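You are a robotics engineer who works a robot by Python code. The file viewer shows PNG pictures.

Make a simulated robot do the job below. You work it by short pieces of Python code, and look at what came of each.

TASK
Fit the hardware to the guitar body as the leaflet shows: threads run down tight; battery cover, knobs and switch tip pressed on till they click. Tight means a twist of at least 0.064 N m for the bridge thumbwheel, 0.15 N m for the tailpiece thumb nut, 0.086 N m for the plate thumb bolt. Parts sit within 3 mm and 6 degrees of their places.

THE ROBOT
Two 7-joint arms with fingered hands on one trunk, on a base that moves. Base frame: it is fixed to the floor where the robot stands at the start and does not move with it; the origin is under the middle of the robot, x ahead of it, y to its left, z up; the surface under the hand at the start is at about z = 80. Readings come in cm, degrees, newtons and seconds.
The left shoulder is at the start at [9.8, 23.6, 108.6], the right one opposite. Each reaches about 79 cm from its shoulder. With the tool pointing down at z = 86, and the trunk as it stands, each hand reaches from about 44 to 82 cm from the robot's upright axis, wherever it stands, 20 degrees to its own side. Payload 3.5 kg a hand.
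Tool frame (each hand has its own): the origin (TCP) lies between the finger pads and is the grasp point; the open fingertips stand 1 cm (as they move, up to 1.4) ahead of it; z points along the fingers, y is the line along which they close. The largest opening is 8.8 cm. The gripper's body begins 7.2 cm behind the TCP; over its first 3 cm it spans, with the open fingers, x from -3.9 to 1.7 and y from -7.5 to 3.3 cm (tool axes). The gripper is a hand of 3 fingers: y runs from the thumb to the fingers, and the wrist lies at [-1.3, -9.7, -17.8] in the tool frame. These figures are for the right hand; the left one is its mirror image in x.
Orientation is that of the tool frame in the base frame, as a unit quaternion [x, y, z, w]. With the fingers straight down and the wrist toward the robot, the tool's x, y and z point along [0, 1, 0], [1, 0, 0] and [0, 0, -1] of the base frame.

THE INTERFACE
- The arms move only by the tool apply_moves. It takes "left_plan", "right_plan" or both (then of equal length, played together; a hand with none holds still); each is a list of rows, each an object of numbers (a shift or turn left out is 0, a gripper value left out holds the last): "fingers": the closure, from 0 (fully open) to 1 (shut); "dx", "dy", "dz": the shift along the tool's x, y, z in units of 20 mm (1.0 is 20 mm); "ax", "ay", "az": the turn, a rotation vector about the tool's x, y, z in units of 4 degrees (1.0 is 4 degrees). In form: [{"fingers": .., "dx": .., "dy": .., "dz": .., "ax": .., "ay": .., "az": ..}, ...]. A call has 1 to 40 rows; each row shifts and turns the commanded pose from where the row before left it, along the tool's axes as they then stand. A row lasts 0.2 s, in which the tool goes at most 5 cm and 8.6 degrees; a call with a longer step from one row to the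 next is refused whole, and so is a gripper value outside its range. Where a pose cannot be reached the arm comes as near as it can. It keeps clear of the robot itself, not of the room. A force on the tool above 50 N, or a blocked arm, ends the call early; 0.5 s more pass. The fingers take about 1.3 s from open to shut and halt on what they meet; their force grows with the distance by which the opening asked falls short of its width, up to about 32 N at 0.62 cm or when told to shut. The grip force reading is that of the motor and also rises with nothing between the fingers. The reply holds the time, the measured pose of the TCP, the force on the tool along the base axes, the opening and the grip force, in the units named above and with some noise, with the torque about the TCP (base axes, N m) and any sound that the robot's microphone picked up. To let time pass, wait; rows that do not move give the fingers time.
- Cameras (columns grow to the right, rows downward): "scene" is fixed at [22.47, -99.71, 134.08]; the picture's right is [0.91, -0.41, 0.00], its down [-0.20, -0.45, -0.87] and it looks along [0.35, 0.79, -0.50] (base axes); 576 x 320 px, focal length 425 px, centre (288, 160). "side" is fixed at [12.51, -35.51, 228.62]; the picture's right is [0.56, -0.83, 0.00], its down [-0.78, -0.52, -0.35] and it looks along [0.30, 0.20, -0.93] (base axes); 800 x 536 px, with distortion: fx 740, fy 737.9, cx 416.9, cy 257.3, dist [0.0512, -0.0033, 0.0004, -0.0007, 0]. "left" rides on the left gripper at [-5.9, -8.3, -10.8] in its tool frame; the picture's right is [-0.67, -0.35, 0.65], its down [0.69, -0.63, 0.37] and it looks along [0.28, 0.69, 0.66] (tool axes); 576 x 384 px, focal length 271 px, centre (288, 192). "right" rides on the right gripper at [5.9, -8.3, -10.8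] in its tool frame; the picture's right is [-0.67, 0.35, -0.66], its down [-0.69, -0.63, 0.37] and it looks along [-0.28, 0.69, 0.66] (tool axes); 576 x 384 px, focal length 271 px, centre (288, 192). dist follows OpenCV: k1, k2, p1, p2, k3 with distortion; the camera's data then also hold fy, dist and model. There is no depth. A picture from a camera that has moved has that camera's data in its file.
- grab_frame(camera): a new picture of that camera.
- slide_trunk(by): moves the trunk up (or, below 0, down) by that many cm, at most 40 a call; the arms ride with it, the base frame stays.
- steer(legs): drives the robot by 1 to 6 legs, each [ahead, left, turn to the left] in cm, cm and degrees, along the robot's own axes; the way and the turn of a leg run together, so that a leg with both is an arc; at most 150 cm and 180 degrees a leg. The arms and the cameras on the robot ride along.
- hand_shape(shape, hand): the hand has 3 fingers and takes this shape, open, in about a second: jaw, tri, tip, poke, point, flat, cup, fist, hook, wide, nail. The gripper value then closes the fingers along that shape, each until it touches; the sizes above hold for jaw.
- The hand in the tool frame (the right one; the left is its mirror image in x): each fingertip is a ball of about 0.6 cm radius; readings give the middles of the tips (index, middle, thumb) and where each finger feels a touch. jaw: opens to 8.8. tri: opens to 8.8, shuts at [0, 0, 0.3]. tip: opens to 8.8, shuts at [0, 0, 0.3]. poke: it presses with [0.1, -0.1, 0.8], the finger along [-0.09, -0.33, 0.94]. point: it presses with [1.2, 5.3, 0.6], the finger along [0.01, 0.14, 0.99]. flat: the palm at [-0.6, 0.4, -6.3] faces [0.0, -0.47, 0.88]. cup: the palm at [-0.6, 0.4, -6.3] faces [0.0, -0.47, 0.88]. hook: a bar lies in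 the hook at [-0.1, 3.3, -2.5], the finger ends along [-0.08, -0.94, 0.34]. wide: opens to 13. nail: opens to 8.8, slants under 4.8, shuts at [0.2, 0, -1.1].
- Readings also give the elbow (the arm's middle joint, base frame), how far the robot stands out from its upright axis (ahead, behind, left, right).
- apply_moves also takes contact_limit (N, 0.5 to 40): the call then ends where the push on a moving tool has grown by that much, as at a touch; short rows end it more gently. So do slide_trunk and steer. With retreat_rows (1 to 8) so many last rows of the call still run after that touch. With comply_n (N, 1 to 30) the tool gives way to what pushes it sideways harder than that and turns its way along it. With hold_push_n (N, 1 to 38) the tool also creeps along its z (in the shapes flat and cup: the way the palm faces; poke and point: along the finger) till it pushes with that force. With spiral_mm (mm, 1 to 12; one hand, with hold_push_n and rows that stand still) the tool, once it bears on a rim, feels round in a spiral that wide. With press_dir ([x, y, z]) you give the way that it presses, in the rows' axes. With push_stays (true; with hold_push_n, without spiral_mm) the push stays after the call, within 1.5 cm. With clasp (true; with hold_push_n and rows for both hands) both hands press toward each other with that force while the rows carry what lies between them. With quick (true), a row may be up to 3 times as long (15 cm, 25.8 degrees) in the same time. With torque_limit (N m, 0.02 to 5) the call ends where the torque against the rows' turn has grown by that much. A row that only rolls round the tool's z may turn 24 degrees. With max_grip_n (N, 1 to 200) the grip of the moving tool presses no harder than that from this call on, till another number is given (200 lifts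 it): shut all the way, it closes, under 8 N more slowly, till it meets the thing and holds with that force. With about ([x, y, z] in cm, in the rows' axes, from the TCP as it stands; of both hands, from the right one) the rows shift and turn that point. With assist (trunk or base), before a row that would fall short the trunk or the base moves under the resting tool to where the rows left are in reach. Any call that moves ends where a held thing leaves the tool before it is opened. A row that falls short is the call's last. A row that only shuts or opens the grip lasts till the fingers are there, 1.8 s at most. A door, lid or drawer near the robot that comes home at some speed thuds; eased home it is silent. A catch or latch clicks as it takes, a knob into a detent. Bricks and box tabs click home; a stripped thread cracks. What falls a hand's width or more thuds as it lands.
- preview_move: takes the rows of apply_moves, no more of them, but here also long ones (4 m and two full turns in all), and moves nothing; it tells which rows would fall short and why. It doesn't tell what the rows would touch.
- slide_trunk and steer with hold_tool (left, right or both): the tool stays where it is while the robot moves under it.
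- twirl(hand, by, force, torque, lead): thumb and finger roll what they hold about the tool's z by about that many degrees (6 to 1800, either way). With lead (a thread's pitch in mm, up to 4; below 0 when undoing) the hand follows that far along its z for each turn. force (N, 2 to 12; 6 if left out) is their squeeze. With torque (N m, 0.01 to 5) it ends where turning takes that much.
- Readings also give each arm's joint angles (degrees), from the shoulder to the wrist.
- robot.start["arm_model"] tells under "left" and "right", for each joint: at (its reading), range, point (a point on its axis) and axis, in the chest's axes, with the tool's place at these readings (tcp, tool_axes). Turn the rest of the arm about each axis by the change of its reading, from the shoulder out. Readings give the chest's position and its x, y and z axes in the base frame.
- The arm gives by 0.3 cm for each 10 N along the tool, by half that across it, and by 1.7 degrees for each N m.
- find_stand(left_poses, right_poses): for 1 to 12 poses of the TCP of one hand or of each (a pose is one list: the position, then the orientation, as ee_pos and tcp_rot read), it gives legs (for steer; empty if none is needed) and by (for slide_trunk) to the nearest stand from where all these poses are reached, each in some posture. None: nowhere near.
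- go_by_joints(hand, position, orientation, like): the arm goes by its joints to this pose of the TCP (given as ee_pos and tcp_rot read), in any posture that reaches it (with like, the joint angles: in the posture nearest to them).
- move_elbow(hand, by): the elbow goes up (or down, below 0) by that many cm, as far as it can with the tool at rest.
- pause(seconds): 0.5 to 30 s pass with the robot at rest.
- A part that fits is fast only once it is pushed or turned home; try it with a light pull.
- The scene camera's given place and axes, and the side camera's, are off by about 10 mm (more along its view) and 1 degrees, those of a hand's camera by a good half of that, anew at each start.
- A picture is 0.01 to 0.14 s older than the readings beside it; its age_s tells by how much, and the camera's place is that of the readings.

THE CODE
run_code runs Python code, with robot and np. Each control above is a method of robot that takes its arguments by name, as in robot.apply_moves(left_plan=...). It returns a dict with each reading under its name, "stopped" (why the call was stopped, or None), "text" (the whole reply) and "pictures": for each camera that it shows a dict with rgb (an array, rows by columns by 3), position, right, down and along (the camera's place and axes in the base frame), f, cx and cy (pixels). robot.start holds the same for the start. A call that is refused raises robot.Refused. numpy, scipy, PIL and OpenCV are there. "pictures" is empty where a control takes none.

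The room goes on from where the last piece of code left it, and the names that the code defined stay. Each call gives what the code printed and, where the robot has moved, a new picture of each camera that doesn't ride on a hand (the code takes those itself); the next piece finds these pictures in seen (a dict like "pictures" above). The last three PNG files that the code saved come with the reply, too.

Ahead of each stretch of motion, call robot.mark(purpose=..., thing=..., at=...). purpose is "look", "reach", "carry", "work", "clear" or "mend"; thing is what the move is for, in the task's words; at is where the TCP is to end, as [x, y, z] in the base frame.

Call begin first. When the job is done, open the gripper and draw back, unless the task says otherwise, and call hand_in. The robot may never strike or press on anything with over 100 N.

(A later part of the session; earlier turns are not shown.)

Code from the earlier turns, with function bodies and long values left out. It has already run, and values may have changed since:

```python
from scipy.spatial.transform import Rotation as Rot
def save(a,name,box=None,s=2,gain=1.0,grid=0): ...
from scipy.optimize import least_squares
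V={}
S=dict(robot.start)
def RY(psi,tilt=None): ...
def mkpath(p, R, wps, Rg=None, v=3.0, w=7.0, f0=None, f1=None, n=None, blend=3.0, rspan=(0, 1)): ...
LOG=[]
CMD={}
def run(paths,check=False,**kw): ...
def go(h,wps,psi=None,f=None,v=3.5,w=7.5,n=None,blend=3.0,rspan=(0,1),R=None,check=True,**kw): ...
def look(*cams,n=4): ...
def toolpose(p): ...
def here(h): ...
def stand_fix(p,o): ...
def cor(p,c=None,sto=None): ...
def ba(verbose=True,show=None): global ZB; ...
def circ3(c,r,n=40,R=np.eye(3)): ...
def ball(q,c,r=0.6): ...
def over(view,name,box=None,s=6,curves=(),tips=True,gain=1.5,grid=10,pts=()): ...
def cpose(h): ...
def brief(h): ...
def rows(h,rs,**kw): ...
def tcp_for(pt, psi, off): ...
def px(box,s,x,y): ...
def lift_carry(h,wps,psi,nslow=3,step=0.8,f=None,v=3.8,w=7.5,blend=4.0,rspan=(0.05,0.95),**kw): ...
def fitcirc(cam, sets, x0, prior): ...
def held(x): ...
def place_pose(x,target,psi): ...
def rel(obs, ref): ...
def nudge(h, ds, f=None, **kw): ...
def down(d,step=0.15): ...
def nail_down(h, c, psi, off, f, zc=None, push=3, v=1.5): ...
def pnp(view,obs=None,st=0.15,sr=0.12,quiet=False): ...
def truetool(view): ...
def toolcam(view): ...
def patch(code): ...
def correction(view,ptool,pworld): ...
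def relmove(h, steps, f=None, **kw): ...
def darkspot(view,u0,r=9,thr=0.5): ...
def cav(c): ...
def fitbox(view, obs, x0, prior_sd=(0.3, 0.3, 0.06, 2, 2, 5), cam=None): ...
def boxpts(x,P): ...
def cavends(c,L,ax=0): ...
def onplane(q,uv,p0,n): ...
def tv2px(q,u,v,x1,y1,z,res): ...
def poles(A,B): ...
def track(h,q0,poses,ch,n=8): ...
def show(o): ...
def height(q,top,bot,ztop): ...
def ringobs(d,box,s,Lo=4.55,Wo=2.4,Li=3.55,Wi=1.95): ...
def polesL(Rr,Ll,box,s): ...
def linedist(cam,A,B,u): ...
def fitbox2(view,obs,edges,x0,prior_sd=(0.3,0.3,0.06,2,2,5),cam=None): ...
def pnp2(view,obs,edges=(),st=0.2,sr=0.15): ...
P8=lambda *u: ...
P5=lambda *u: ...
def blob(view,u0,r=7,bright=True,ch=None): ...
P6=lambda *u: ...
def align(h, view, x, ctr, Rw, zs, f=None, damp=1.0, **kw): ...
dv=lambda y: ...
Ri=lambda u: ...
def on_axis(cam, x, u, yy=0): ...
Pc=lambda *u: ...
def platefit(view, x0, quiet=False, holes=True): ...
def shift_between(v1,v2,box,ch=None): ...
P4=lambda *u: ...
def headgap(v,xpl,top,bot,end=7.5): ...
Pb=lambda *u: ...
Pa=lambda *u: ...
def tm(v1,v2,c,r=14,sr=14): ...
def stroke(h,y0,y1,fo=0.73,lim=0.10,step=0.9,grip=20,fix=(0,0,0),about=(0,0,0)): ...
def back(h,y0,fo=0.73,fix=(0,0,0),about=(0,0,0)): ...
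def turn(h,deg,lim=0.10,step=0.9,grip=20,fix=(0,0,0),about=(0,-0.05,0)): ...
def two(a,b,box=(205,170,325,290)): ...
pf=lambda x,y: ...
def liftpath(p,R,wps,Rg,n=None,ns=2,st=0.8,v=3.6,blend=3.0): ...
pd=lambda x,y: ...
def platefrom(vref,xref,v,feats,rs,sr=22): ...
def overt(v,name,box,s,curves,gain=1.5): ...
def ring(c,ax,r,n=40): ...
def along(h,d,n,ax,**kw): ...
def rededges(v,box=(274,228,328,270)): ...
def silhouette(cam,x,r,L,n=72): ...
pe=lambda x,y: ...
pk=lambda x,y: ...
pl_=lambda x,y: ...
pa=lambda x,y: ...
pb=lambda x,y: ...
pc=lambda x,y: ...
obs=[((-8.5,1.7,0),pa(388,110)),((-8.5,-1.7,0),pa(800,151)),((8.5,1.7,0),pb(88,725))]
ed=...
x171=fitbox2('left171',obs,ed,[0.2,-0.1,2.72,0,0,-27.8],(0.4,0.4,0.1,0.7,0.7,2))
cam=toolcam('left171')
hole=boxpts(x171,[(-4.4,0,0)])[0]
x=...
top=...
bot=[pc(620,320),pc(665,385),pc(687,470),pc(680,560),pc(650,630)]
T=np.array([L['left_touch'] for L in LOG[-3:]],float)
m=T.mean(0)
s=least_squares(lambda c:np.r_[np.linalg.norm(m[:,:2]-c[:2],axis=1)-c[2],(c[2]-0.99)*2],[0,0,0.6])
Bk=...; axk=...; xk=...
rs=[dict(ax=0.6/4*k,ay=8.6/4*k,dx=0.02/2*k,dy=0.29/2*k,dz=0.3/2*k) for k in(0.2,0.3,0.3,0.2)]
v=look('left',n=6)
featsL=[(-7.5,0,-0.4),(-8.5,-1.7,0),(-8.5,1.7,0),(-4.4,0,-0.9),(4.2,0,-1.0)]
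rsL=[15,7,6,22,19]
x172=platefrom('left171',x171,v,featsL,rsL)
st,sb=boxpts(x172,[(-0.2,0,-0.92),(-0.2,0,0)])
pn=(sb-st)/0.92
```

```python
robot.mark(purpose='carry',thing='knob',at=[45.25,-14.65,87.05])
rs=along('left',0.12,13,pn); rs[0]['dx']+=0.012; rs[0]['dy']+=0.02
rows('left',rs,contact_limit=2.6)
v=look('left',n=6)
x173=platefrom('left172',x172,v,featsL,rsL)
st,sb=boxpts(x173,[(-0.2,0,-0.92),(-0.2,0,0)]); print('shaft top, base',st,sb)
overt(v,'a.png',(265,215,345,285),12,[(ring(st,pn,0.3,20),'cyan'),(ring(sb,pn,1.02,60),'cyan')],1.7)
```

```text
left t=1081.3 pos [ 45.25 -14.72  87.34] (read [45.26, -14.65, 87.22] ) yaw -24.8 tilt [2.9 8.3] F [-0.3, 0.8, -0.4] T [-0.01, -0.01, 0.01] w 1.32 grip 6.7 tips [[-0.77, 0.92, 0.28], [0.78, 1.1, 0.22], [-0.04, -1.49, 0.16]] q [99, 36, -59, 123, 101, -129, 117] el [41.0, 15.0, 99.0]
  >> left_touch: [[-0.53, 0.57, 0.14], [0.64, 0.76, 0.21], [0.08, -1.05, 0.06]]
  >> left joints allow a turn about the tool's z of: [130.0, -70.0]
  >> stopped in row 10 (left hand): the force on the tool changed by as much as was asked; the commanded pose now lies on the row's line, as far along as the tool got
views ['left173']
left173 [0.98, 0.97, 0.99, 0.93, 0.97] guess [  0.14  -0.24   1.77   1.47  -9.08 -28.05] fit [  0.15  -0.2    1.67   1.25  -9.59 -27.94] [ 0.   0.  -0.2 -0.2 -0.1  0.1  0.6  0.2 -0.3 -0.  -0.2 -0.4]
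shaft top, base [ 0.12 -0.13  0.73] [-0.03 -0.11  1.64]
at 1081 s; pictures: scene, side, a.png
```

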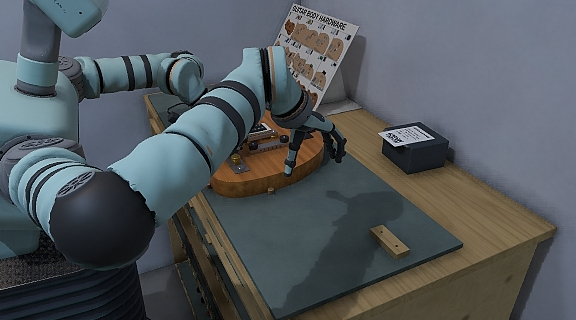

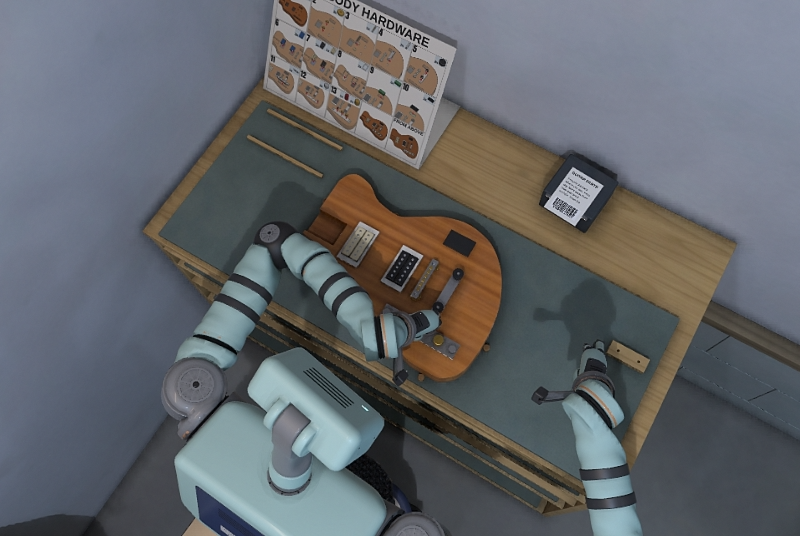

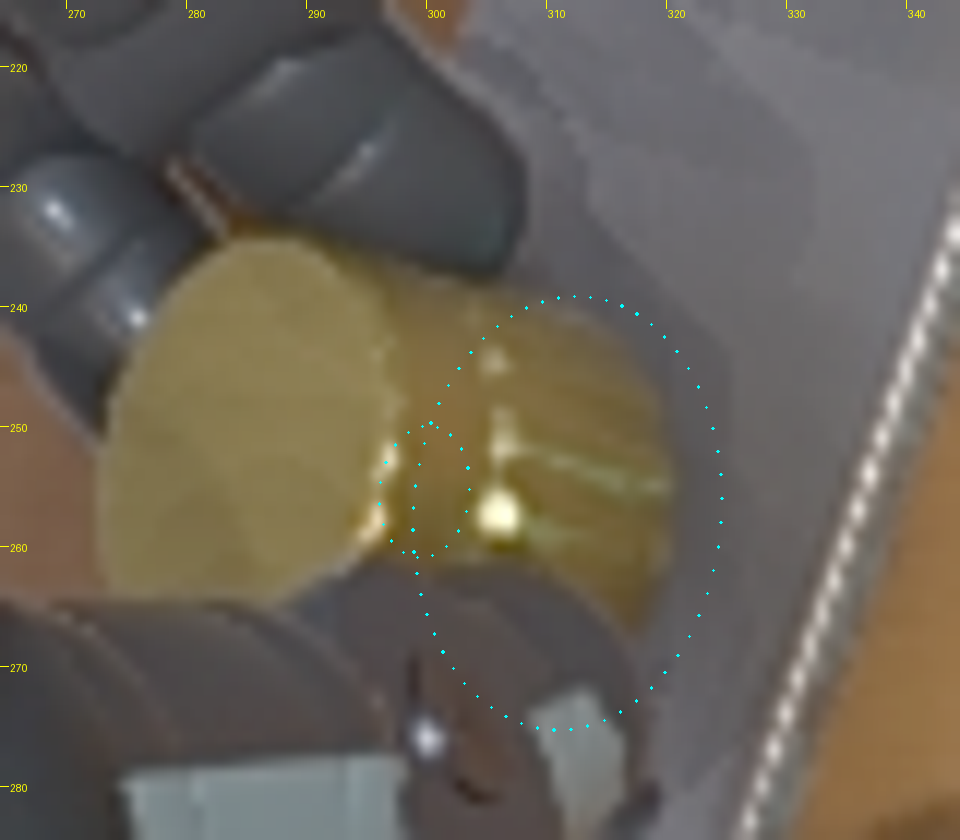

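```python
top=[pc(98,500),pc(112,385),pc(175,280),pc(265,237),pc(330,258),pc(378,345),pc(395,405),pc(388,457),pc(373,522),pc(108,585)]
bot=[pc(600,330),pc(645,390),pc(672,480),pc(665,560),pc(640,630)]
for z0 in(-0.35,-0.45):
    xk=fitcirc(toolcam('left173'),[(top,1.0,0),(bot,1.02,1.66)],[0,0,-0.2,0,0],lambda x:np.r_[(x[2]-z0)/0.01,x[3]/12,(x[4]+9)/12])
    axk=Rot.from_rotvec(np.radians([xk[3],xk[4],0])).as_matrix()[:,2]; Bk=xk[:3]+axk*1.66; print('   bottom',Bk,'shaft off axis at the mouth',(st+pn*((Bk-st)@pn))-Bk,'over plate',(sb-Bk)@pn)
print(np.degrees(pn))
```

```text
[ 0.32 -0.09 -0.36  1.96 -8.67] [0.01 0.02 0.01 0.88 0.65] rms 1.2
   bottom [ 0.07 -0.14  1.28] shaft off axis at the mouth [-0.04  0.02 -0.01] over plate 0.3645858806631725
[ 0.27 -0.16 -0.45  2.26 -8.66] [0.01 0.02 0.01 0.87 0.64] rms 0.91
   bottom [ 0.02 -0.22  1.19] shaft off axis at the mouth [0.03 0.1  0.  ] over plate 0.4536240545303625
[-9.2   0.74 56.55]
at 1081 s; pictures: none, as the robot has not moved
```

```python
robot.mark(purpose='work',thing='knob',at=[45.2,-14.62,86.9])
rows('left',[dict(fingers=1.0,dy=-0.025),{}],max_grip_n=17)
rows('left',along('left',0.1,14,pn),contact_limit=15)
v=look('left',n=6)
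x174=platefrom('left172',x172,v,featsL,rsL)
st,sb=boxpts(x174,[(-0.2,0,-0.92),(-0.2,0,0)]); print('shaft top, base',st,sb)
overt(v,'a.png',(265,215,345,285),12,[(ring(sb-pn*1.75,pn,1.0,60),'cyan'),(ring(sb-pn*0.09,pn,1.02,60),'cyan')],1.7)
```

```text
left t=1082.1 pos [ 45.23 -14.61  87.17] (read [45.27, -14.47, 87.13] ) yaw -24.8 tilt [2.9 8.3] F [-0.8, 0.0, 2.1] T [0.0, 0.01, 0.03] w 0.99 grip 17.3 tips [[-0.8, 0.86, 0.35], [0.68, 1.08, 0.24], [-0.05, -1.43, 0.19]] q [99, 36, -59, 123, 101, -129, 117] el [41.0, 15.0, 99.0]
  >> left_touch: [[-0.6, 0.64, 0.39], [0.6, 0.79, 0.3], [-0.01, -1.02, 0.18]]
  >> left joints allow a turn about the tool's z of: [130.0, -70.0]
left t=1085.0 pos [ 45.17 -14.71  87.01] (read [45.24, -14.66, 86.99] ) yaw -24.7 tilt [3.2 8.2] F [-1.2, 0.5, 3.7] T [0.0, 0.01, -0.05] w 1.0 grip 16.9 tips [[-0.79, 0.63, 0.23], [0.66, 1.07, 0.3], [0.01, -1.43, 0.32]] q [99, 36, -59, 123, 100, -129, 117] el [41.0, 15.0, 98.0]
  >> left_touch: [[-0.68, 0.42, 0.29], [0.65, 0.81, 0.19], [-0.05, -1.03, 0.15]]
  >> left joints allow a turn about the tool's z of: [130.0, -70.0]
  >> heard: snap
  >> stopped in row 12 (left hand): the force on the tool changed by as much as was asked; the commanded pose now lies on the row's line, as far along as the tool got
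views ['left174']
left174 [0.96, 0.95, 0.98, 0.89, 0.97] guess [  0.21  -0.18   1.45   1.83  -9.08 -27.98] fit [  0.18  -0.19   1.34   1.57  -9.73 -27.91] [ 0.3 -0.1 -0.6 -0.2 -0.2  0.1  0.9  0.3 -0.4 -0.  -0.2 -0.5]
shaft top, base [ 0.17 -0.11  0.41] [ 0.01 -0.09  1.31]
at 1085 s; pictures: scene, side, a.png
```

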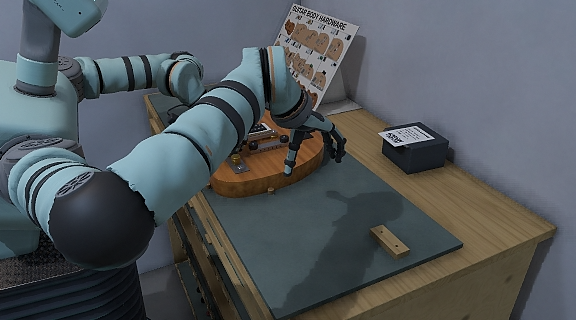

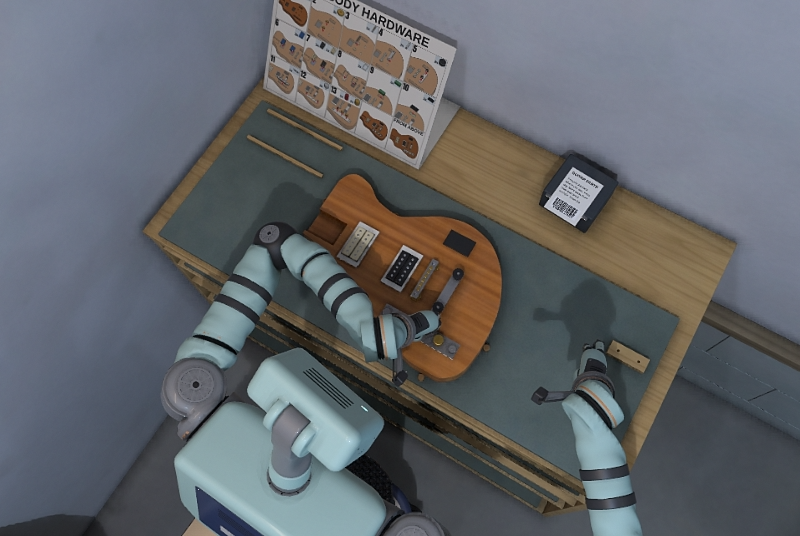

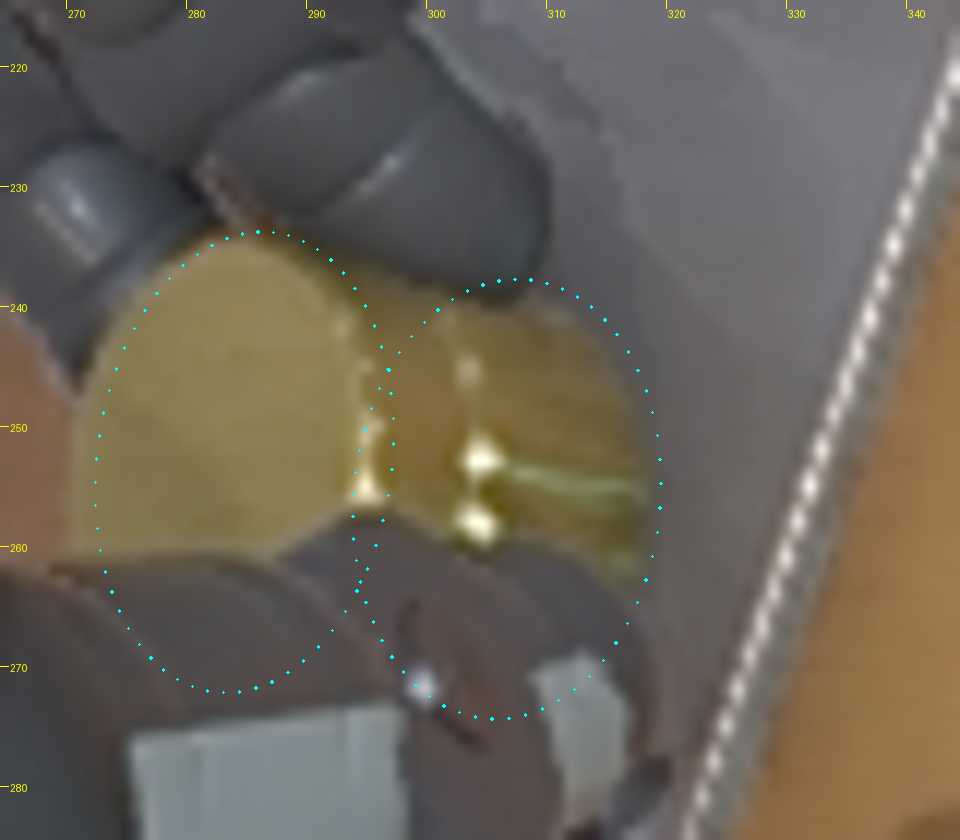

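```python
rows('left',along('left',-0.06,6,pn)+[{},{},{}],contact_limit=6.5)
pull=S.get('left_mean force'); print('pull',pull)
v=look('left',n=6)
x175=platefrom('left172',x172,v,featsL,rsL)
st,sb=boxpts(x175,[(-0.2,0,-0.92),(-0.2,0,0)]); print('shaft top, base',st,sb)
overt(v,'a.png',(265,215,345,285),12,[(ring(sb-pn*1.75,pn,1.0,60),'cyan'),(ring(sb-pn*0.09,pn,1.02,60),'cyan')],1.7)
```

```text
left t=1087.0 pos [ 45.26 -14.56  86.99] (read [45.26, -14.6, 87.09] ) yaw -24.8 tilt [3.2 8.2] F [-2.1, 0.9, -4.7] T [-0.07, 0.02, -0.04] w 0.99 grip 17.1 tips [[-0.77, 0.7, 0.28], [0.72, 1.12, 0.32], [-0.15, -1.38, 0.18]] q [99, 36, -59, 123, 100, -129, 117] el [41.0, 15.0, 99.0]
  >> left_mean force: [-1.93, 1.1, -3.41]
  >> left_touch: [[-0.57, 0.52, 0.34], [0.63, 0.84, 0.17], [-0.21, -1.12, 0.2]]
  >> right_mean force: [0.05, -0.15, -0.11]
  >> left joints allow a turn about the tool's z of: [130.0, -70.0]
pull [-1.93, 1.1, -3.41]
views ['left175']
left175 [0.97, 0.94, 0.98, 0.92, 0.96] guess [  0.04  -0.2    1.4    1.76  -9.09 -28.07] fit [  0.14  -0.18   1.42   1.6   -9.71 -27.96] [ 0.2 -0.2 -0.7  0.1 -0.  -0.1  0.9  0.1 -0.4  0.1 -0.1 -0.5]
shaft top, base [ 0.13 -0.1   0.48] [-0.03 -0.09  1.39]
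at 1087 s; pictures: scene, side, a.png
```

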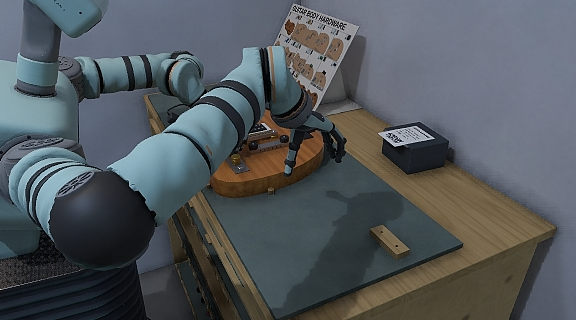

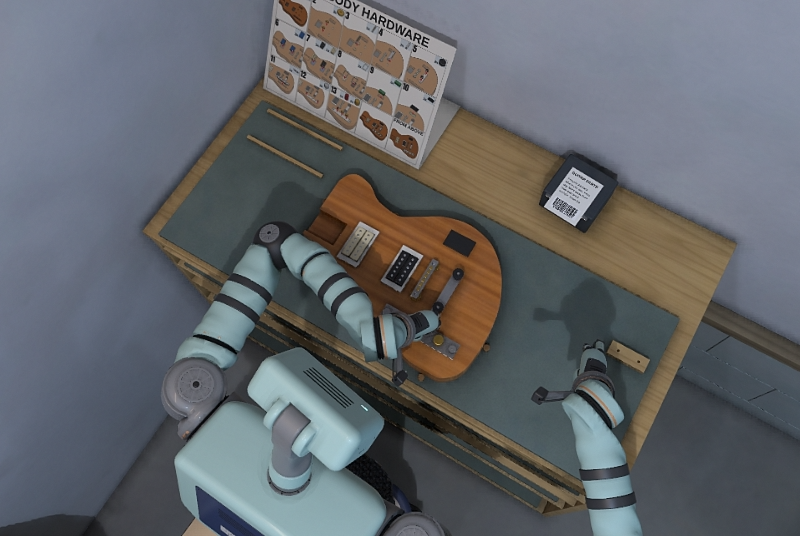

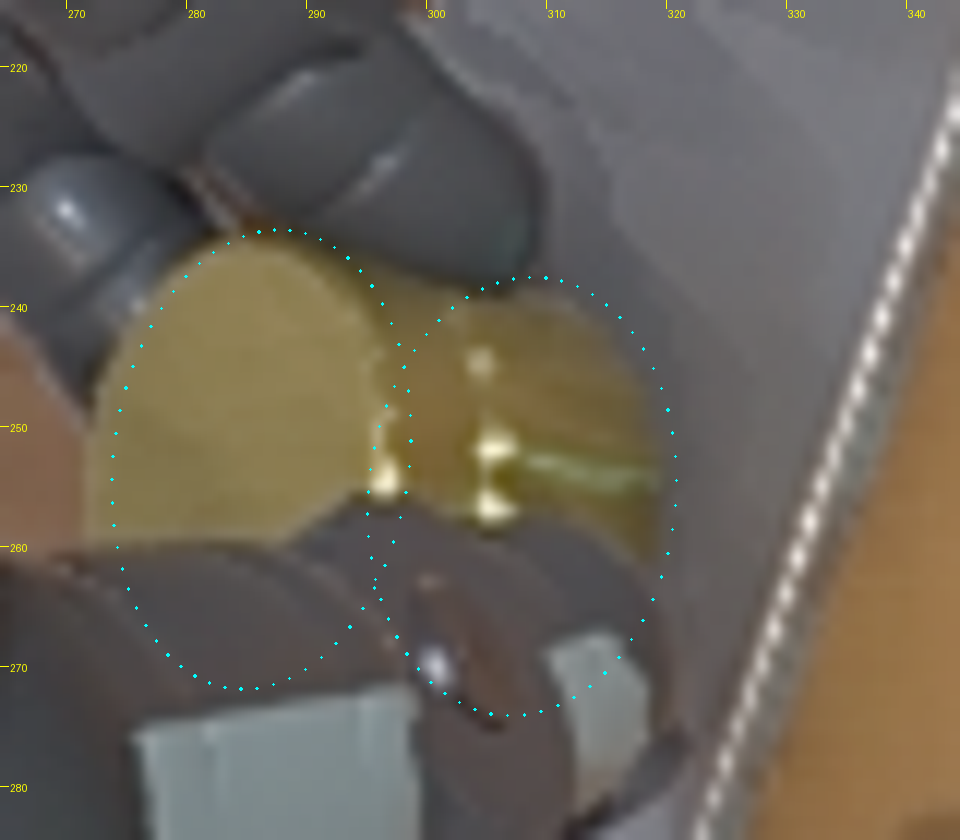

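```python
robot.mark(purpose='clear',thing='knob',at=[45.2,-13.5,92.5])
rows('left',[dict(fingers=0.66),{},{}])
CMD.clear()
pl,Rl=here('left')
path=[(pl+[0,0,0.6],Rl,None),(pl+[0,0,1.7],Rl,None)]
path+=mkpath(path[-1][0],Rl,[(45.2,-13.5,92.5)],RY(-22),f1=0.3,n=4)
run({'left':path},True)
v=look('left',n=8)
save(V[v],'a.png',None,2,1.4,50)
```

```text
left t=1088.9 pos [ 45.28 -14.72  87.  ] (read [45.29, -14.64, 87.13] ) yaw -24.8 tilt [3.1 8.3] F [0.1, 0.1, 0.3] T [-0.01, 0.02, -0.01] w 3.1 grip 0.0 tips [[-0.67, 2.13, 0.27], [0.74, 2.1, 0.28], [-0.02, -2.16, 0.18]] q [99, 36, -59, 123, 100, -129, 117] el [41.0, 15.0, 99.0]
  >> left_mean force: [-0.42, 0.33, -0.67]
  >> right_mean force: [-0.01, -0.08, -0.02]
  >> left joints allow a turn about the tool's z of: [130.0, -70.0]
left t=1090.6 pos [ 45.14 -13.46  92.57] (read [45.26, -13.44, 92.64] ) yaw -22.2 tilt [-0.1 -0. ] F [0.8, -0.6, -0.4] T [0.04, 0.0, 0.0] w 6.03 grip 0.0 tips [[-0.71, 3.6, 0.24], [0.7, 3.67, 0.34], [0.01, -3.78, 0.25]] q [102, 42, -50, 124, 108, -125, 117] el [41.0, 18.0, 101.0]
  >> left joints allow a turn about the tool's z of: [120.0, -90.0]
views ['left176']
at 1091 s; pictures: scene, side, a.png
```

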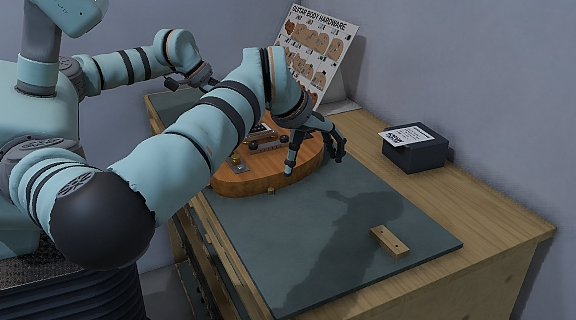

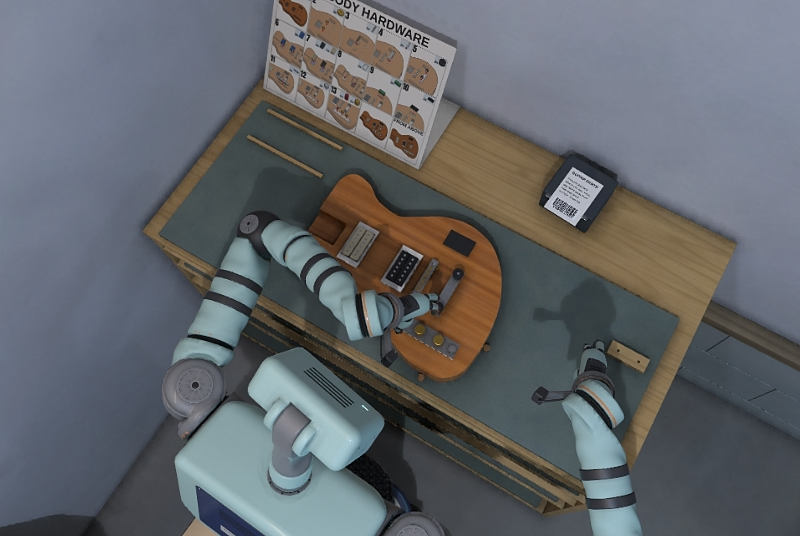

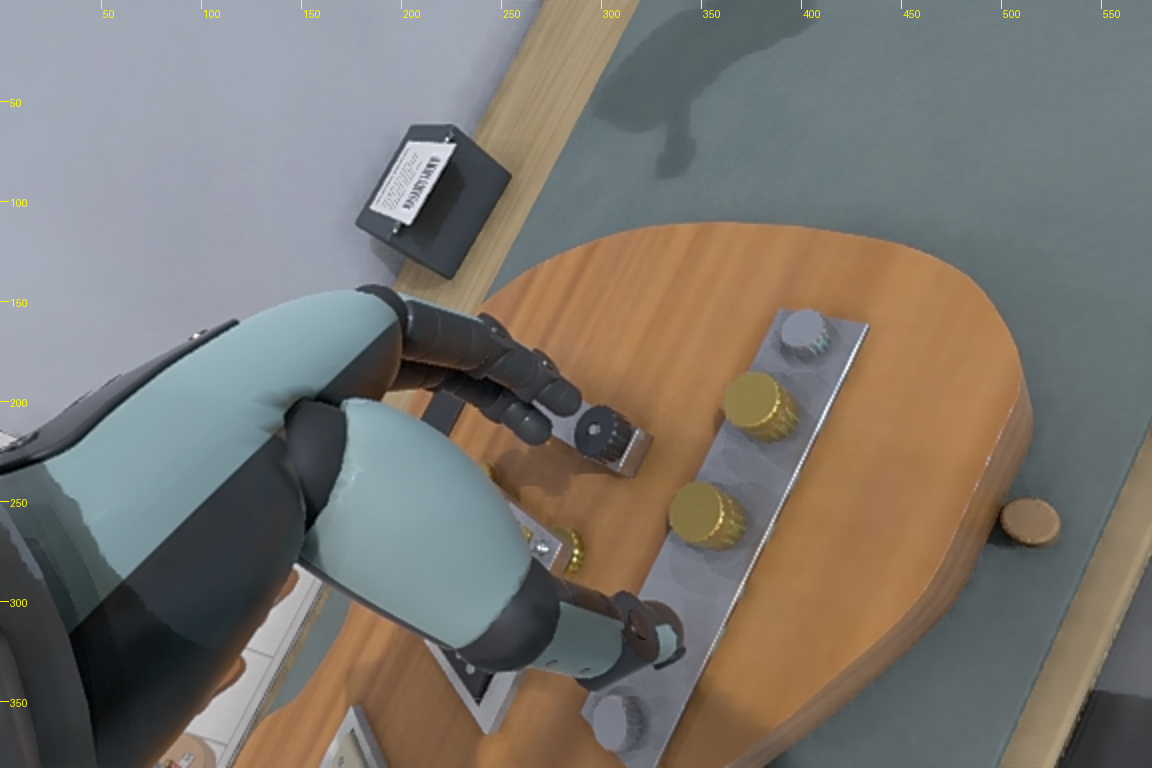

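```python
save(V['left176'],'a.png',(325,145,445,285),7,1.5,10); save(V['left176'],'b.png',(280,294,370,384),9,1.6,10)
```

```text
at 1091 s; pictures: a.png, b.png
```

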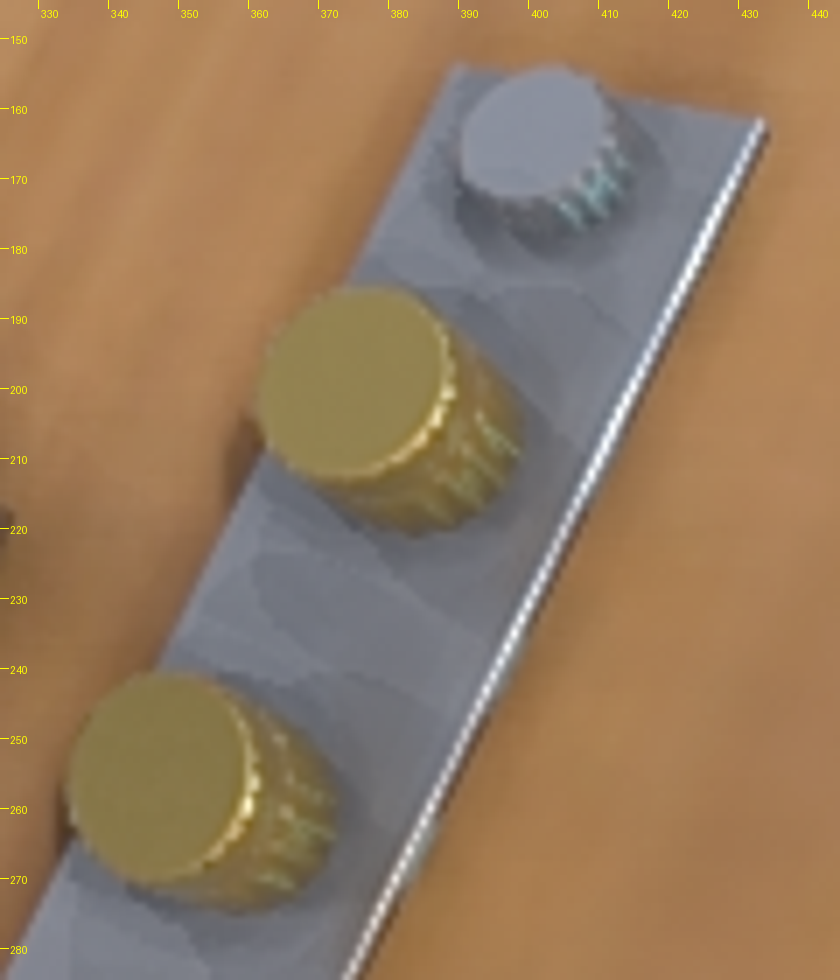

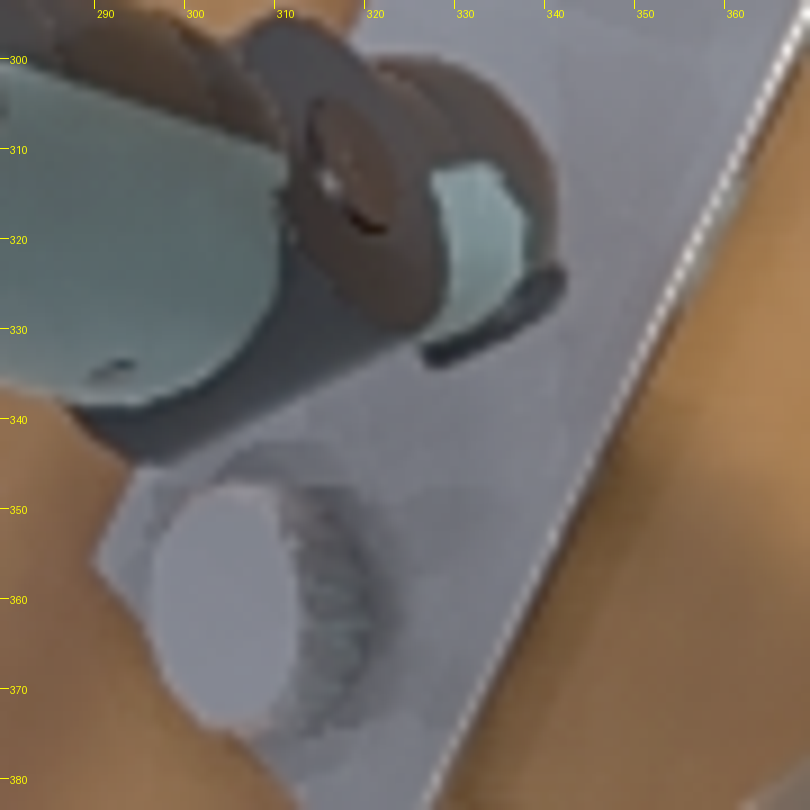

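```python
pa=lambda x,y:px((325,145),7,x,y); pb=lambda x,y:px((280,294),9,x,y)
obs=[((-8.5,1.7,0),pa(457,60)),((-8.5,-1.7,0),pa(763,119)),((8.5,1.7,0),pb(90,562))]
ed=[((-8,1.7,0),(8,1.7,0),u) for u in [pa(380,215),pa(205,570),pa(30,925),pb(125,490)]]+[((-8,-1.7,0),(8,-1.7,0),u) for u in [pa(620,420),pa(485,700),pa(355,960),pb(690,260),pb(565,520),pb(440,780)]]
x176=fitbox2('left176',obs,ed,[-0.6,0.2,6.8,0,0,-25.3],(0.5,0.5,0.12,0.7,0.7,2))
cam=toolcam('left176')
def seat(nm,xx,top,bot,r,r2,L):
    hole=boxpts(x176,[(xx,0,0)])[0]
    x=fitcirc(cam,[(top,r,0),(bot,r2,L)],np.r_[hole-[0,0,L],0,0],lambda x:np.r_[(x[:2]+Rot.from_rotvec(np.radians([x[3],x[4],0])).as_matrix()[:2,2]*L-hole[:2])/0.03,(x[3:5]-x176[3:5])/2]); print(nm,'top over plate %.2f'%(hole[2]-x[2]))
seat('knob2',-4.4,[pa(258,400),pa(280,335),pa(330,293),pa(380,286),pa(428,315),pa(448,390),pa(438,415),pa(395,465),pa(340,478),pa(280,458)],[pa(515,400),pa(520,450),pa(485,510),pa(420,535)],1.0,1.02,1.66)
seat('knob1',-0.2,[pa(68,780),pa(88,718),pa(135,676),pa(185,672),pa(232,705),pa(253,783),pa(248,805),pa(205,862),pa(150,882),pa(90,850)],[pa(320,740),pa(340,810),pa(310,880),pa(245,912)],1.0,1.02,1.66)
seat('bolt HR',-7.5,[pa(460,150),pa(480,100),pa(540,66),pa(590,80),pa(605,125),pa(580,175),pa(520,198),pa(475,185)],[pa(630,170),pa(605,220),pa(550,240)],0.8,0.8,0.72)
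seat('bolt HL',7.5,[pb(148,600),pb(170,520),pb(230,482),pb(285,520),pb(302,610),pb(280,695),pb(225,732),pb(170,690)],[pb(365,540),pb(375,620),pb(350,700)],0.8,0.8,0.72)
```

```text
fit [ -0.66   0.24   6.83   0.39  -0.01 -25.41] sd [0.04 0.04 0.05 0.49 0.56 0.31] res [-0.4  0.3  0.4 -0.1  0.  -0.1  0.2  0.2  0.2 -0.   0.   0.  -0.5  0.   0.1  0.1]
[-4.6   2.17  5.13  1.1  -0.51] [0.01 0.03 0.05 0.65 0.71] rms 0.74
knob2 top over plate 1.71
[-0.81  0.35  5.08  0.67 -1.48] [0.02 0.03 0.05 0.67 0.68] rms 0.48
knob1 top over plate 1.75
[-7.49  3.55  6.11  5.65  2.13] [0.01 0.03 0.05 1.01 1.29] rms 1.9
bolt HR top over plate 0.74
[ 6.14 -2.95  6.15  4.3  -2.6 ] [0.03 0.02 0.04 1.21 1.03] rms 1.47
bolt HL top over plate 0.67
at 1091 s; pictures: none, as the robot has not moved
```

```python
robot.mark(purpose='clear',thing='guitar body',at=[50,24,100])
go('left',[(46,-8,97),(50,24,100)],psi=-15,f=0.0,v=3.6,blend=5)
for i,L in enumerate(LOG[:92]):
    ex=[l for l in L['text'].split('\n') if l.startswith(('stopped','fingers rolled','strokes','heard'))]
    if ex or i in(70,85,87):
        h='right' if ('right hand' in ' '.join(ex) or L.get('right_shape') in('tip','tri')) else 'left'
        print(i,L['time_s'],'L',L['left_ee_pos'],L['left_shape'],L['left_wrist_torque'][2],'R',L['right_ee_pos'],L['right_shape'],L['right_wrist_torque'][2],L.get('right_touch') if L['right_shape']=='tri' else '',ex)
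```

```text
left t=1093.6 pos [50.03 24.12 99.94] (read [49.94, 24.15, 100.0] ) yaw -15.1 tilt [ 0.2 -0.2] F [0.6, 0.3, 0.7] T [0.01, 0.0, -0.02] w 8.66 grip 0.1 tips [[-0.66, 5.03, 0.19], [0.74, 4.98, 0.3], [0.01, -5.04, 0.11]] q [52, 82, 12, 108, 126, -119, 58] el [22.0, 39.0, 99.0]
  >> left joints allow a turn about the tool's z of: [60.0, -80.0]
1 2.0 L [53.07, 18.66, 102.19] nail 0.01 R [48.61, -18.39, 110.54] jaw 0.0  ['stopped: the arm was blocked (no touch is felt); the commanded pose is now the measured one']
12 23.1 L [58.48, -9.03, 85.66] nail -0.05 R [51.71, -31.4, 105.43] jaw -0.01  ["stopped in row 6 (left hand): the force on the tool changed by as much as was asked; the commanded pose now lies on the row's line, as far along as the tool got"]
14 86.8 L [58.52, -8.93, 85.11] nail -0.04 R [51.69, -31.41, 105.44] jaw 0.0  ['fingers rolled: 973.0', 'strokes: 30']
15 117.9 L [58.49, -8.94, 85.04] nail 0.02 R [51.69, -31.4, 105.44] jaw 0.0  ['fingers rolled: 178.0', 'strokes: 8', 'stopped: the twist at the wrist rose to the torque asked for']
27 145.1 L [51.09, -9.18, 85.61] nail 0.01 R [51.63, -31.41, 105.51] jaw 0.04  ["stopped in row 16 (left hand): the force on the tool changed by as much as was asked; the commanded pose now lies on the row's line, as far along as the tool got"]
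29 208.5 L [51.13, -9.03, 85.08] nail -0.03 R [51.61, -31.41, 105.53] jaw 0.0  ['fingers rolled: 986.0', 'strokes: 30']
31 239.6 L [51.13, -9.2, 85.61] nail -0.05 R [51.61, -31.41, 105.52] jaw 0.01  ['fingers rolled: 295.0', 'strokes: 9', 'stopped: the twist at the wrist rose to the torque asked for']
34 243.8 L [51.16, -9.28, 85.11] nail 0.17 R [51.63, -31.37, 105.53] jaw 0.0  ['stopped in row 7 (left hand): the torque grew by the amount asked; the commanded pose is now the measured one']
44 269.9 L [54.36, -9.35, 87.01] jaw -0.03 R [51.65, -31.44, 105.37] jaw 0.01  ["stopped in row 14 (left hand): the force on the tool changed by as much as was asked; the commanded pose now lies on the row's line, as far along as the tool got"]
53 295.0 L [56.23, 32.32, 89.98] jaw -0.02 R [54.81, -14.48, 86.37] jaw 0.03  ["stopped in row 17 (right hand): the force on the tool changed by as much as was asked; the commanded pose now lies on the row's line, as far along as the tool got"]
61 316.6 L [56.23, 32.32, 89.98] jaw 0.01 R [58.7, -14.16, 87.89] tip -0.02  ["stopped in row 12 (right hand): the force on the tool changed by as much as was asked; the commanded pose now lies on the row's line, as far along as the tool got"]
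63 409.8 L [56.22, 32.32, 89.99] jaw 0.0 R [58.0, -13.36, 87.53] tip 0.01  ['fingers rolled: 1356.0', 'strokes: 33']
69 422.1 L [56.21, 32.31, 89.99] jaw 0.0 R [58.86, -14.26, 87.52] tri 0.22 [[0.4, 0.94, 0.23], [-0.64, 1.03, 0.54], [-0.16, -1.08, 0.25]] ['stopped in row 17 (right hand): the torque grew by the amount asked; the commanded pose is now the measured one']
70 422.6 L [56.2, 32.32, 90.0] jaw -0.02 R [58.86, -14.26, 87.52] tri 0.22 [[0.45, 0.87, 0.26], [-0.61, 1.0, 0.6], [-0.24, -1.12, 0.17]] []
77 439.1 L [56.11, 32.37, 89.95] jaw 0.02 R [50.89, -14.96, 88.16] tip 0.02  ["stopped in row 12 (right hand): the force on the tool changed by as much as was asked; the commanded pose now lies on the row's line, as far along as the tool got"]
78 541.2 L [56.01, 32.24, 90.0] jaw -0.02 R [49.78, -13.93, 87.69] tip -0.07  ['fingers rolled: 1381.0', 'strokes: 34', 'stopped: the grip shut on nothing']
84 552.6 L [56.25, 32.33, 89.99] jaw 0.02 R [50.7, -14.77, 87.72] tri 0.18 [[0.23, 0.93, 0.42], [-0.76, 0.66, 0.31], [0.04, -1.03, 0.29]] ['stopped in row 10 (right hand): the torque grew by the amount asked; the commanded pose is now the measured one']
85 553.1 L [56.2, 32.31, 89.96] jaw 0.01 R [50.85, -14.93, 87.57] tri 0.1 [[0.32, 0.89, 0.4], [-0.64, 0.9, 0.48], [0.1, -1.06, 0.21]] []
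86 557.1 L [56.24, 32.23, 90.04] jaw 0.02 R [51.03, -15.01, 87.75] tri 0.17 [[1.0, 0.76, 0.32], [-0.48, 0.88, 0.67], [0.07, -1.07, 0.19]] ['stopped in row 11 (right hand): the torque grew by the amount asked; the commanded pose is now the measured one']
87 557.6 L [56.22, 32.26, 90.05] jaw 0.0 R [51.12, -15.19, 87.57] tri 0.08 [[1.18, 0.66, 0.26], [-0.58, 0.56, 0.71], [0.36, -1.16, 0.18]] []
at 1094 s; pictures: scene, side
```

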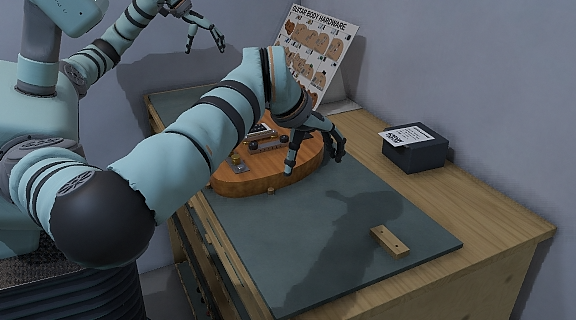

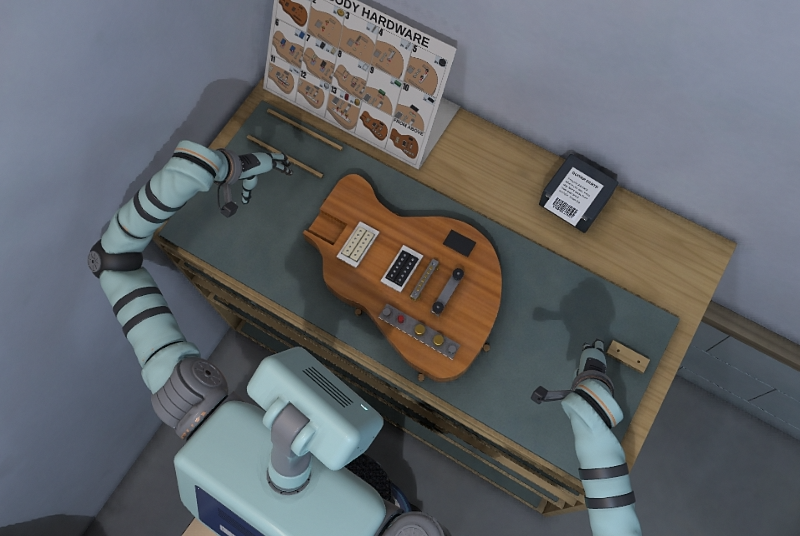

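```python
for i in list(range(12,18))+list(range(27,36)):
    L=LOG[i]; print(i,' | '.join(l for l in L['text'].split('\n') if l.startswith(('time','left_ee','left_contact','left_wrist','left_grip','left_finger','left_touch','left_mean','stopped','fingers rolled','strokes'))))
print([(k,V[k]['S']['time_s']) for k in V if k.startswith('left') and 'S' in V[k] and V[k]['S'].get('time_s',0)<280])
```

```text
12 time_s: 23.1 | left_ee_pos: [58.48, -9.03, 85.66] | left_contact_force: [1.0, 0.4, 0.1] | left_wrist_torque: [0.02, 0.0, -0.05] | left_gripper_width: 1.39 | left_finger_force: 6.0 | left_fingertips: [[-0.2, 1.21, -1.01], [0.72, -0.14, -4.98], [-0.23, -1.55, -1.08]] | left_touch: [[-0.06, 0.9, -0.7], -, [-0.05, -1.22, -0.49]] | stopped in row 6 (left hand): the force on the tool changed by as much as was asked; the commanded pose now lies on the row's line, as far along as the tool got
13 time_s: 25.2 | left_ee_pos: [58.4, -9.13, 85.29] | left_contact_force: [0.0, -1.2, -0.3] | left_wrist_torque: [0.0, -0.03, 0.0] | left_gripper_width: 2.79 | left_finger_force: 0.0 | left_fingertips: [[-0.11, 1.98, -1.05], [0.65, -0.33, -3.92], [-0.06, -2.09, -1.12]]
14 time_s: 86.8 | left_ee_pos: [58.52, -8.93, 85.11] | left_contact_force: [-0.3, -0.1, 0.2] | left_mean force: [-0.05, 0.25, 0.57] | left_wrist_torque: [-0.01, 0.02, -0.04] | left_gripper_width: 2.24 | left_finger_force: 0.2 | left_fingertips: [[-0.92, 1.68, -1.01], [0.7, -0.24, -4.32], [0.52, -1.78, -1.17]] | fingers rolled: 973.0 | strokes: 30
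15 time_s: 117.9 | left_ee_pos: [58.49, -8.94, 85.04] | left_contact_force: [-0.8, 0.2, 1.7] | left_mean force: [0.5, 0.05, 1.42] | left_wrist_torque: [-0.02, 0.01, 0.02] | left_gripper_width: 2.46 | left_finger_force: 0.1 | left_fingertips: [[-0.07, 1.78, -1.07], [0.65, -0.15, -4.83], [-0.33, -1.89, -1.14]] | left_touch: [[-0.41, 1.61, -0.38], -, -] | fingers rolled: 178.0 | strokes: 8 | stopped: the twist at the wrist rose to the torque asked for
16 time_s: 118.6 | left_ee_pos: [58.45, -8.94, 85.08] | left_contact_force: [0.0, -0.2, -0.9] | left_wrist_torque: [0.04, 0.0, 0.03] | left_gripper_width: 1.87 | left_finger_force: 16.2 | left_fingertips: [[-0.19, 1.44, -0.97], [0.66, -0.25, -3.97], [-0.21, -1.77, -1.16]] | left_touch: [[-0.34, 1.04, -0.79], -, [-0.07, -1.2, -0.92]]
17 time_s: 119.3 | left_ee_pos: [58.47, -8.92, 85.07] | left_contact_force: [-0.1, 0.0, -0.2] | left_mean force: [-0.1, -0.02, -0.28] | left_wrist_torque: [-0.02, 0.0, 0.02] | left_gripper_width: 1.68 | left_finger_force: 7.9 | left_fingertips: [[-0.25, 1.43, -1.14], [0.69, -0.33, -4.67], [-0.25, -1.62, -1.07]] | left_touch: [[-0.27, 1.0, -0.81], -, [-0.02, -1.23, -0.67]]
27 time_s: 145.1 | left_ee_pos: [51.09, -9.18, 85.61] | left_contact_force: [0.8, 0.2, -0.2] | left_wrist_torque: [0.0, 0.01, 0.01] | left_gripper_width: 1.59 | left_finger_force: 4.5 | left_fingertips: [[-0.24, 1.3, -1.12], [0.64, -0.18, -4.77], [-0.19, -1.48, -1.19]] | left_touch: [[-0.18, 1.03, -0.79], -, [0.02, -1.11, -0.56]] | stopped in row 16 (left hand): the force on the tool changed by as much as was asked; the commanded pose now lies on the row's line, as far along as the tool got
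28 time_s: 146.9 | left_ee_pos: [51.17, -9.23, 85.28] | left_contact_force: [0.0, -0.8, 0.1] | left_wrist_torque: [0.0, 0.0, 0.01] | left_gripper_width: 2.71 | left_finger_force: 0.1 | left_fingertips: [[-0.07, 1.94, -1.05], [0.69, -0.3, -4.0], [-0.02, -2.03, -1.24]]
29 time_s: 208.5 | left_ee_pos: [51.13, -9.03, 85.08] | left_contact_force: [0.2, 0.1, 0.8] | left_mean force: [0.6, -0.24, -0.08] | left_wrist_torque: [-0.02, 0.0, -0.03] | left_gripper_width: 2.33 | left_finger_force: 0.0 | left_fingertips: [[-0.93, 1.7, -1.07], [0.71, -0.2, -4.13], [0.41, -1.72, -1.19]] | fingers rolled: 986.0 | strokes: 30
30 time_s: 209.1 | left_ee_pos: [51.11, -9.33, 85.03] | left_contact_force: [0.8, -0.1, -0.6] | left_wrist_torque: [0.04, -0.02, -0.01] | left_gripper_width: 2.59 | left_finger_force: 0.1 | left_fingertips: [[-0.19, 1.88, -1.02], [0.7, -0.28, -4.02], [-0.08, -1.92, -1.17]]
31 time_s: 239.6 | left_ee_pos: [51.13, -9.2, 85.61] | left_contact_force: [-0.8, -0.2, 0.2] | left_wrist_torque: [0.02, -0.02, -0.05] | left_gripper_width: 3.81 | left_finger_force: 0.0 | left_fingertips: [[-0.22, 2.52, -0.99], [0.7, -0.28, -4.02], [-0.14, -2.61, -1.11]] | fingers rolled: 295.0 | strokes: 9 | stopped: the twist at the wrist rose to the torque asked for
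32 time_s: 240.4 | left_ee_pos: [51.03, -9.22, 85.21] | left_contact_force: [-0.4, 0.4, -0.4] | left_wrist_torque: [-0.02, 0.01, 0.0] | left_gripper_width: 2.78 | left_finger_force: 0.1 | left_fingertips: [[-0.06, 1.9, -1.01], [0.7, -0.28, -4.02], [-0.13, -1.98, -1.15]]
33 time_s: 241.3 | left_ee_pos: [51.07, -9.21, 85.22] | left_contact_force: [0.3, 1.7, 1.6] | left_mean force: [0.22, -0.1, 0.48] | left_wrist_torque: [-0.03, 0.02, 0.03] | left_gripper_width: 1.58 | left_finger_force: 19.9 | left_fingertips: [[-0.1, 1.28, -0.97], [0.69, -0.34, -4.1], [-0.11, -1.62, -1.17]] | left_touch: [[0.0, 0.92, -0.7], -, [0.07, -1.22, -0.68]]
34 time_s: 243.8 | left_ee_pos: [51.16, -9.28, 85.11] | left_contact_force: [0.8, 2.0, -0.3] | left_wrist_torque: [0.03, 0.02, 0.17] | left_gripper_width: 1.43 | left_finger_force: 20.3 | left_fingertips: [[-0.1, 1.28, -0.97], [0.73, -0.25, -4.91], [-0.36, -1.6, -1.14]] | left_touch: [[-0.19, 0.87, -0.69], -, [-0.15, -1.18, -0.54]] | stopped in row 7 (left hand): the torque grew by the amount asked; the commanded pose is now the measured one
35 time_s: 244.3 | left_ee_pos: [51.16, -9.28, 85.12] | left_contact_force: [0.8, 2.4, 0.4] | left_mean force: [1.27, 2.1, 0.04] | left_wrist_torque: [0.01, 0.02, 0.13] | left_gripper_width: 1.42 | left_finger_force: 20.0 | left_fingertips: [[-0.1, 1.28, -0.97], [0.73, -0.25, -4.91], [-0.36, -1.6, -1.14]] | left_touch: [[-0.23, 0.97, -0.76], -, [-0.1, -1.23, -0.56]]
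[('left0', 0.0), ('left1', 2.0), ('left2', 3.9), ('left3', 5.1), ('left4', 7.1), ('left5', 9.0), ('left6', 10.2), ('left7', 11.8), ('left8', 13.3), ('left9', 17.8), ('left10', 19.0), ('left11', 21.5), ('left12', 23.1), ('left13', 25.2), ('left14', 86.8), ('left15', 117.9), ('left16', 123.8), ('left17', 130.1), ('left18', 132.6), ('left19', 134.8), ('left20', 140.2), ('left21', 141.5), ('left22', 145.1), ('left23', 208.5), ('left24', 239.6), ('left25', 250.7), ('left26', 259.7), ('left27', 261.0), ('left28', 265.6), ('left29', 266.4), ('left30', 269.9)]
at 1094 s; pictures: none, as the robot has not moved
```

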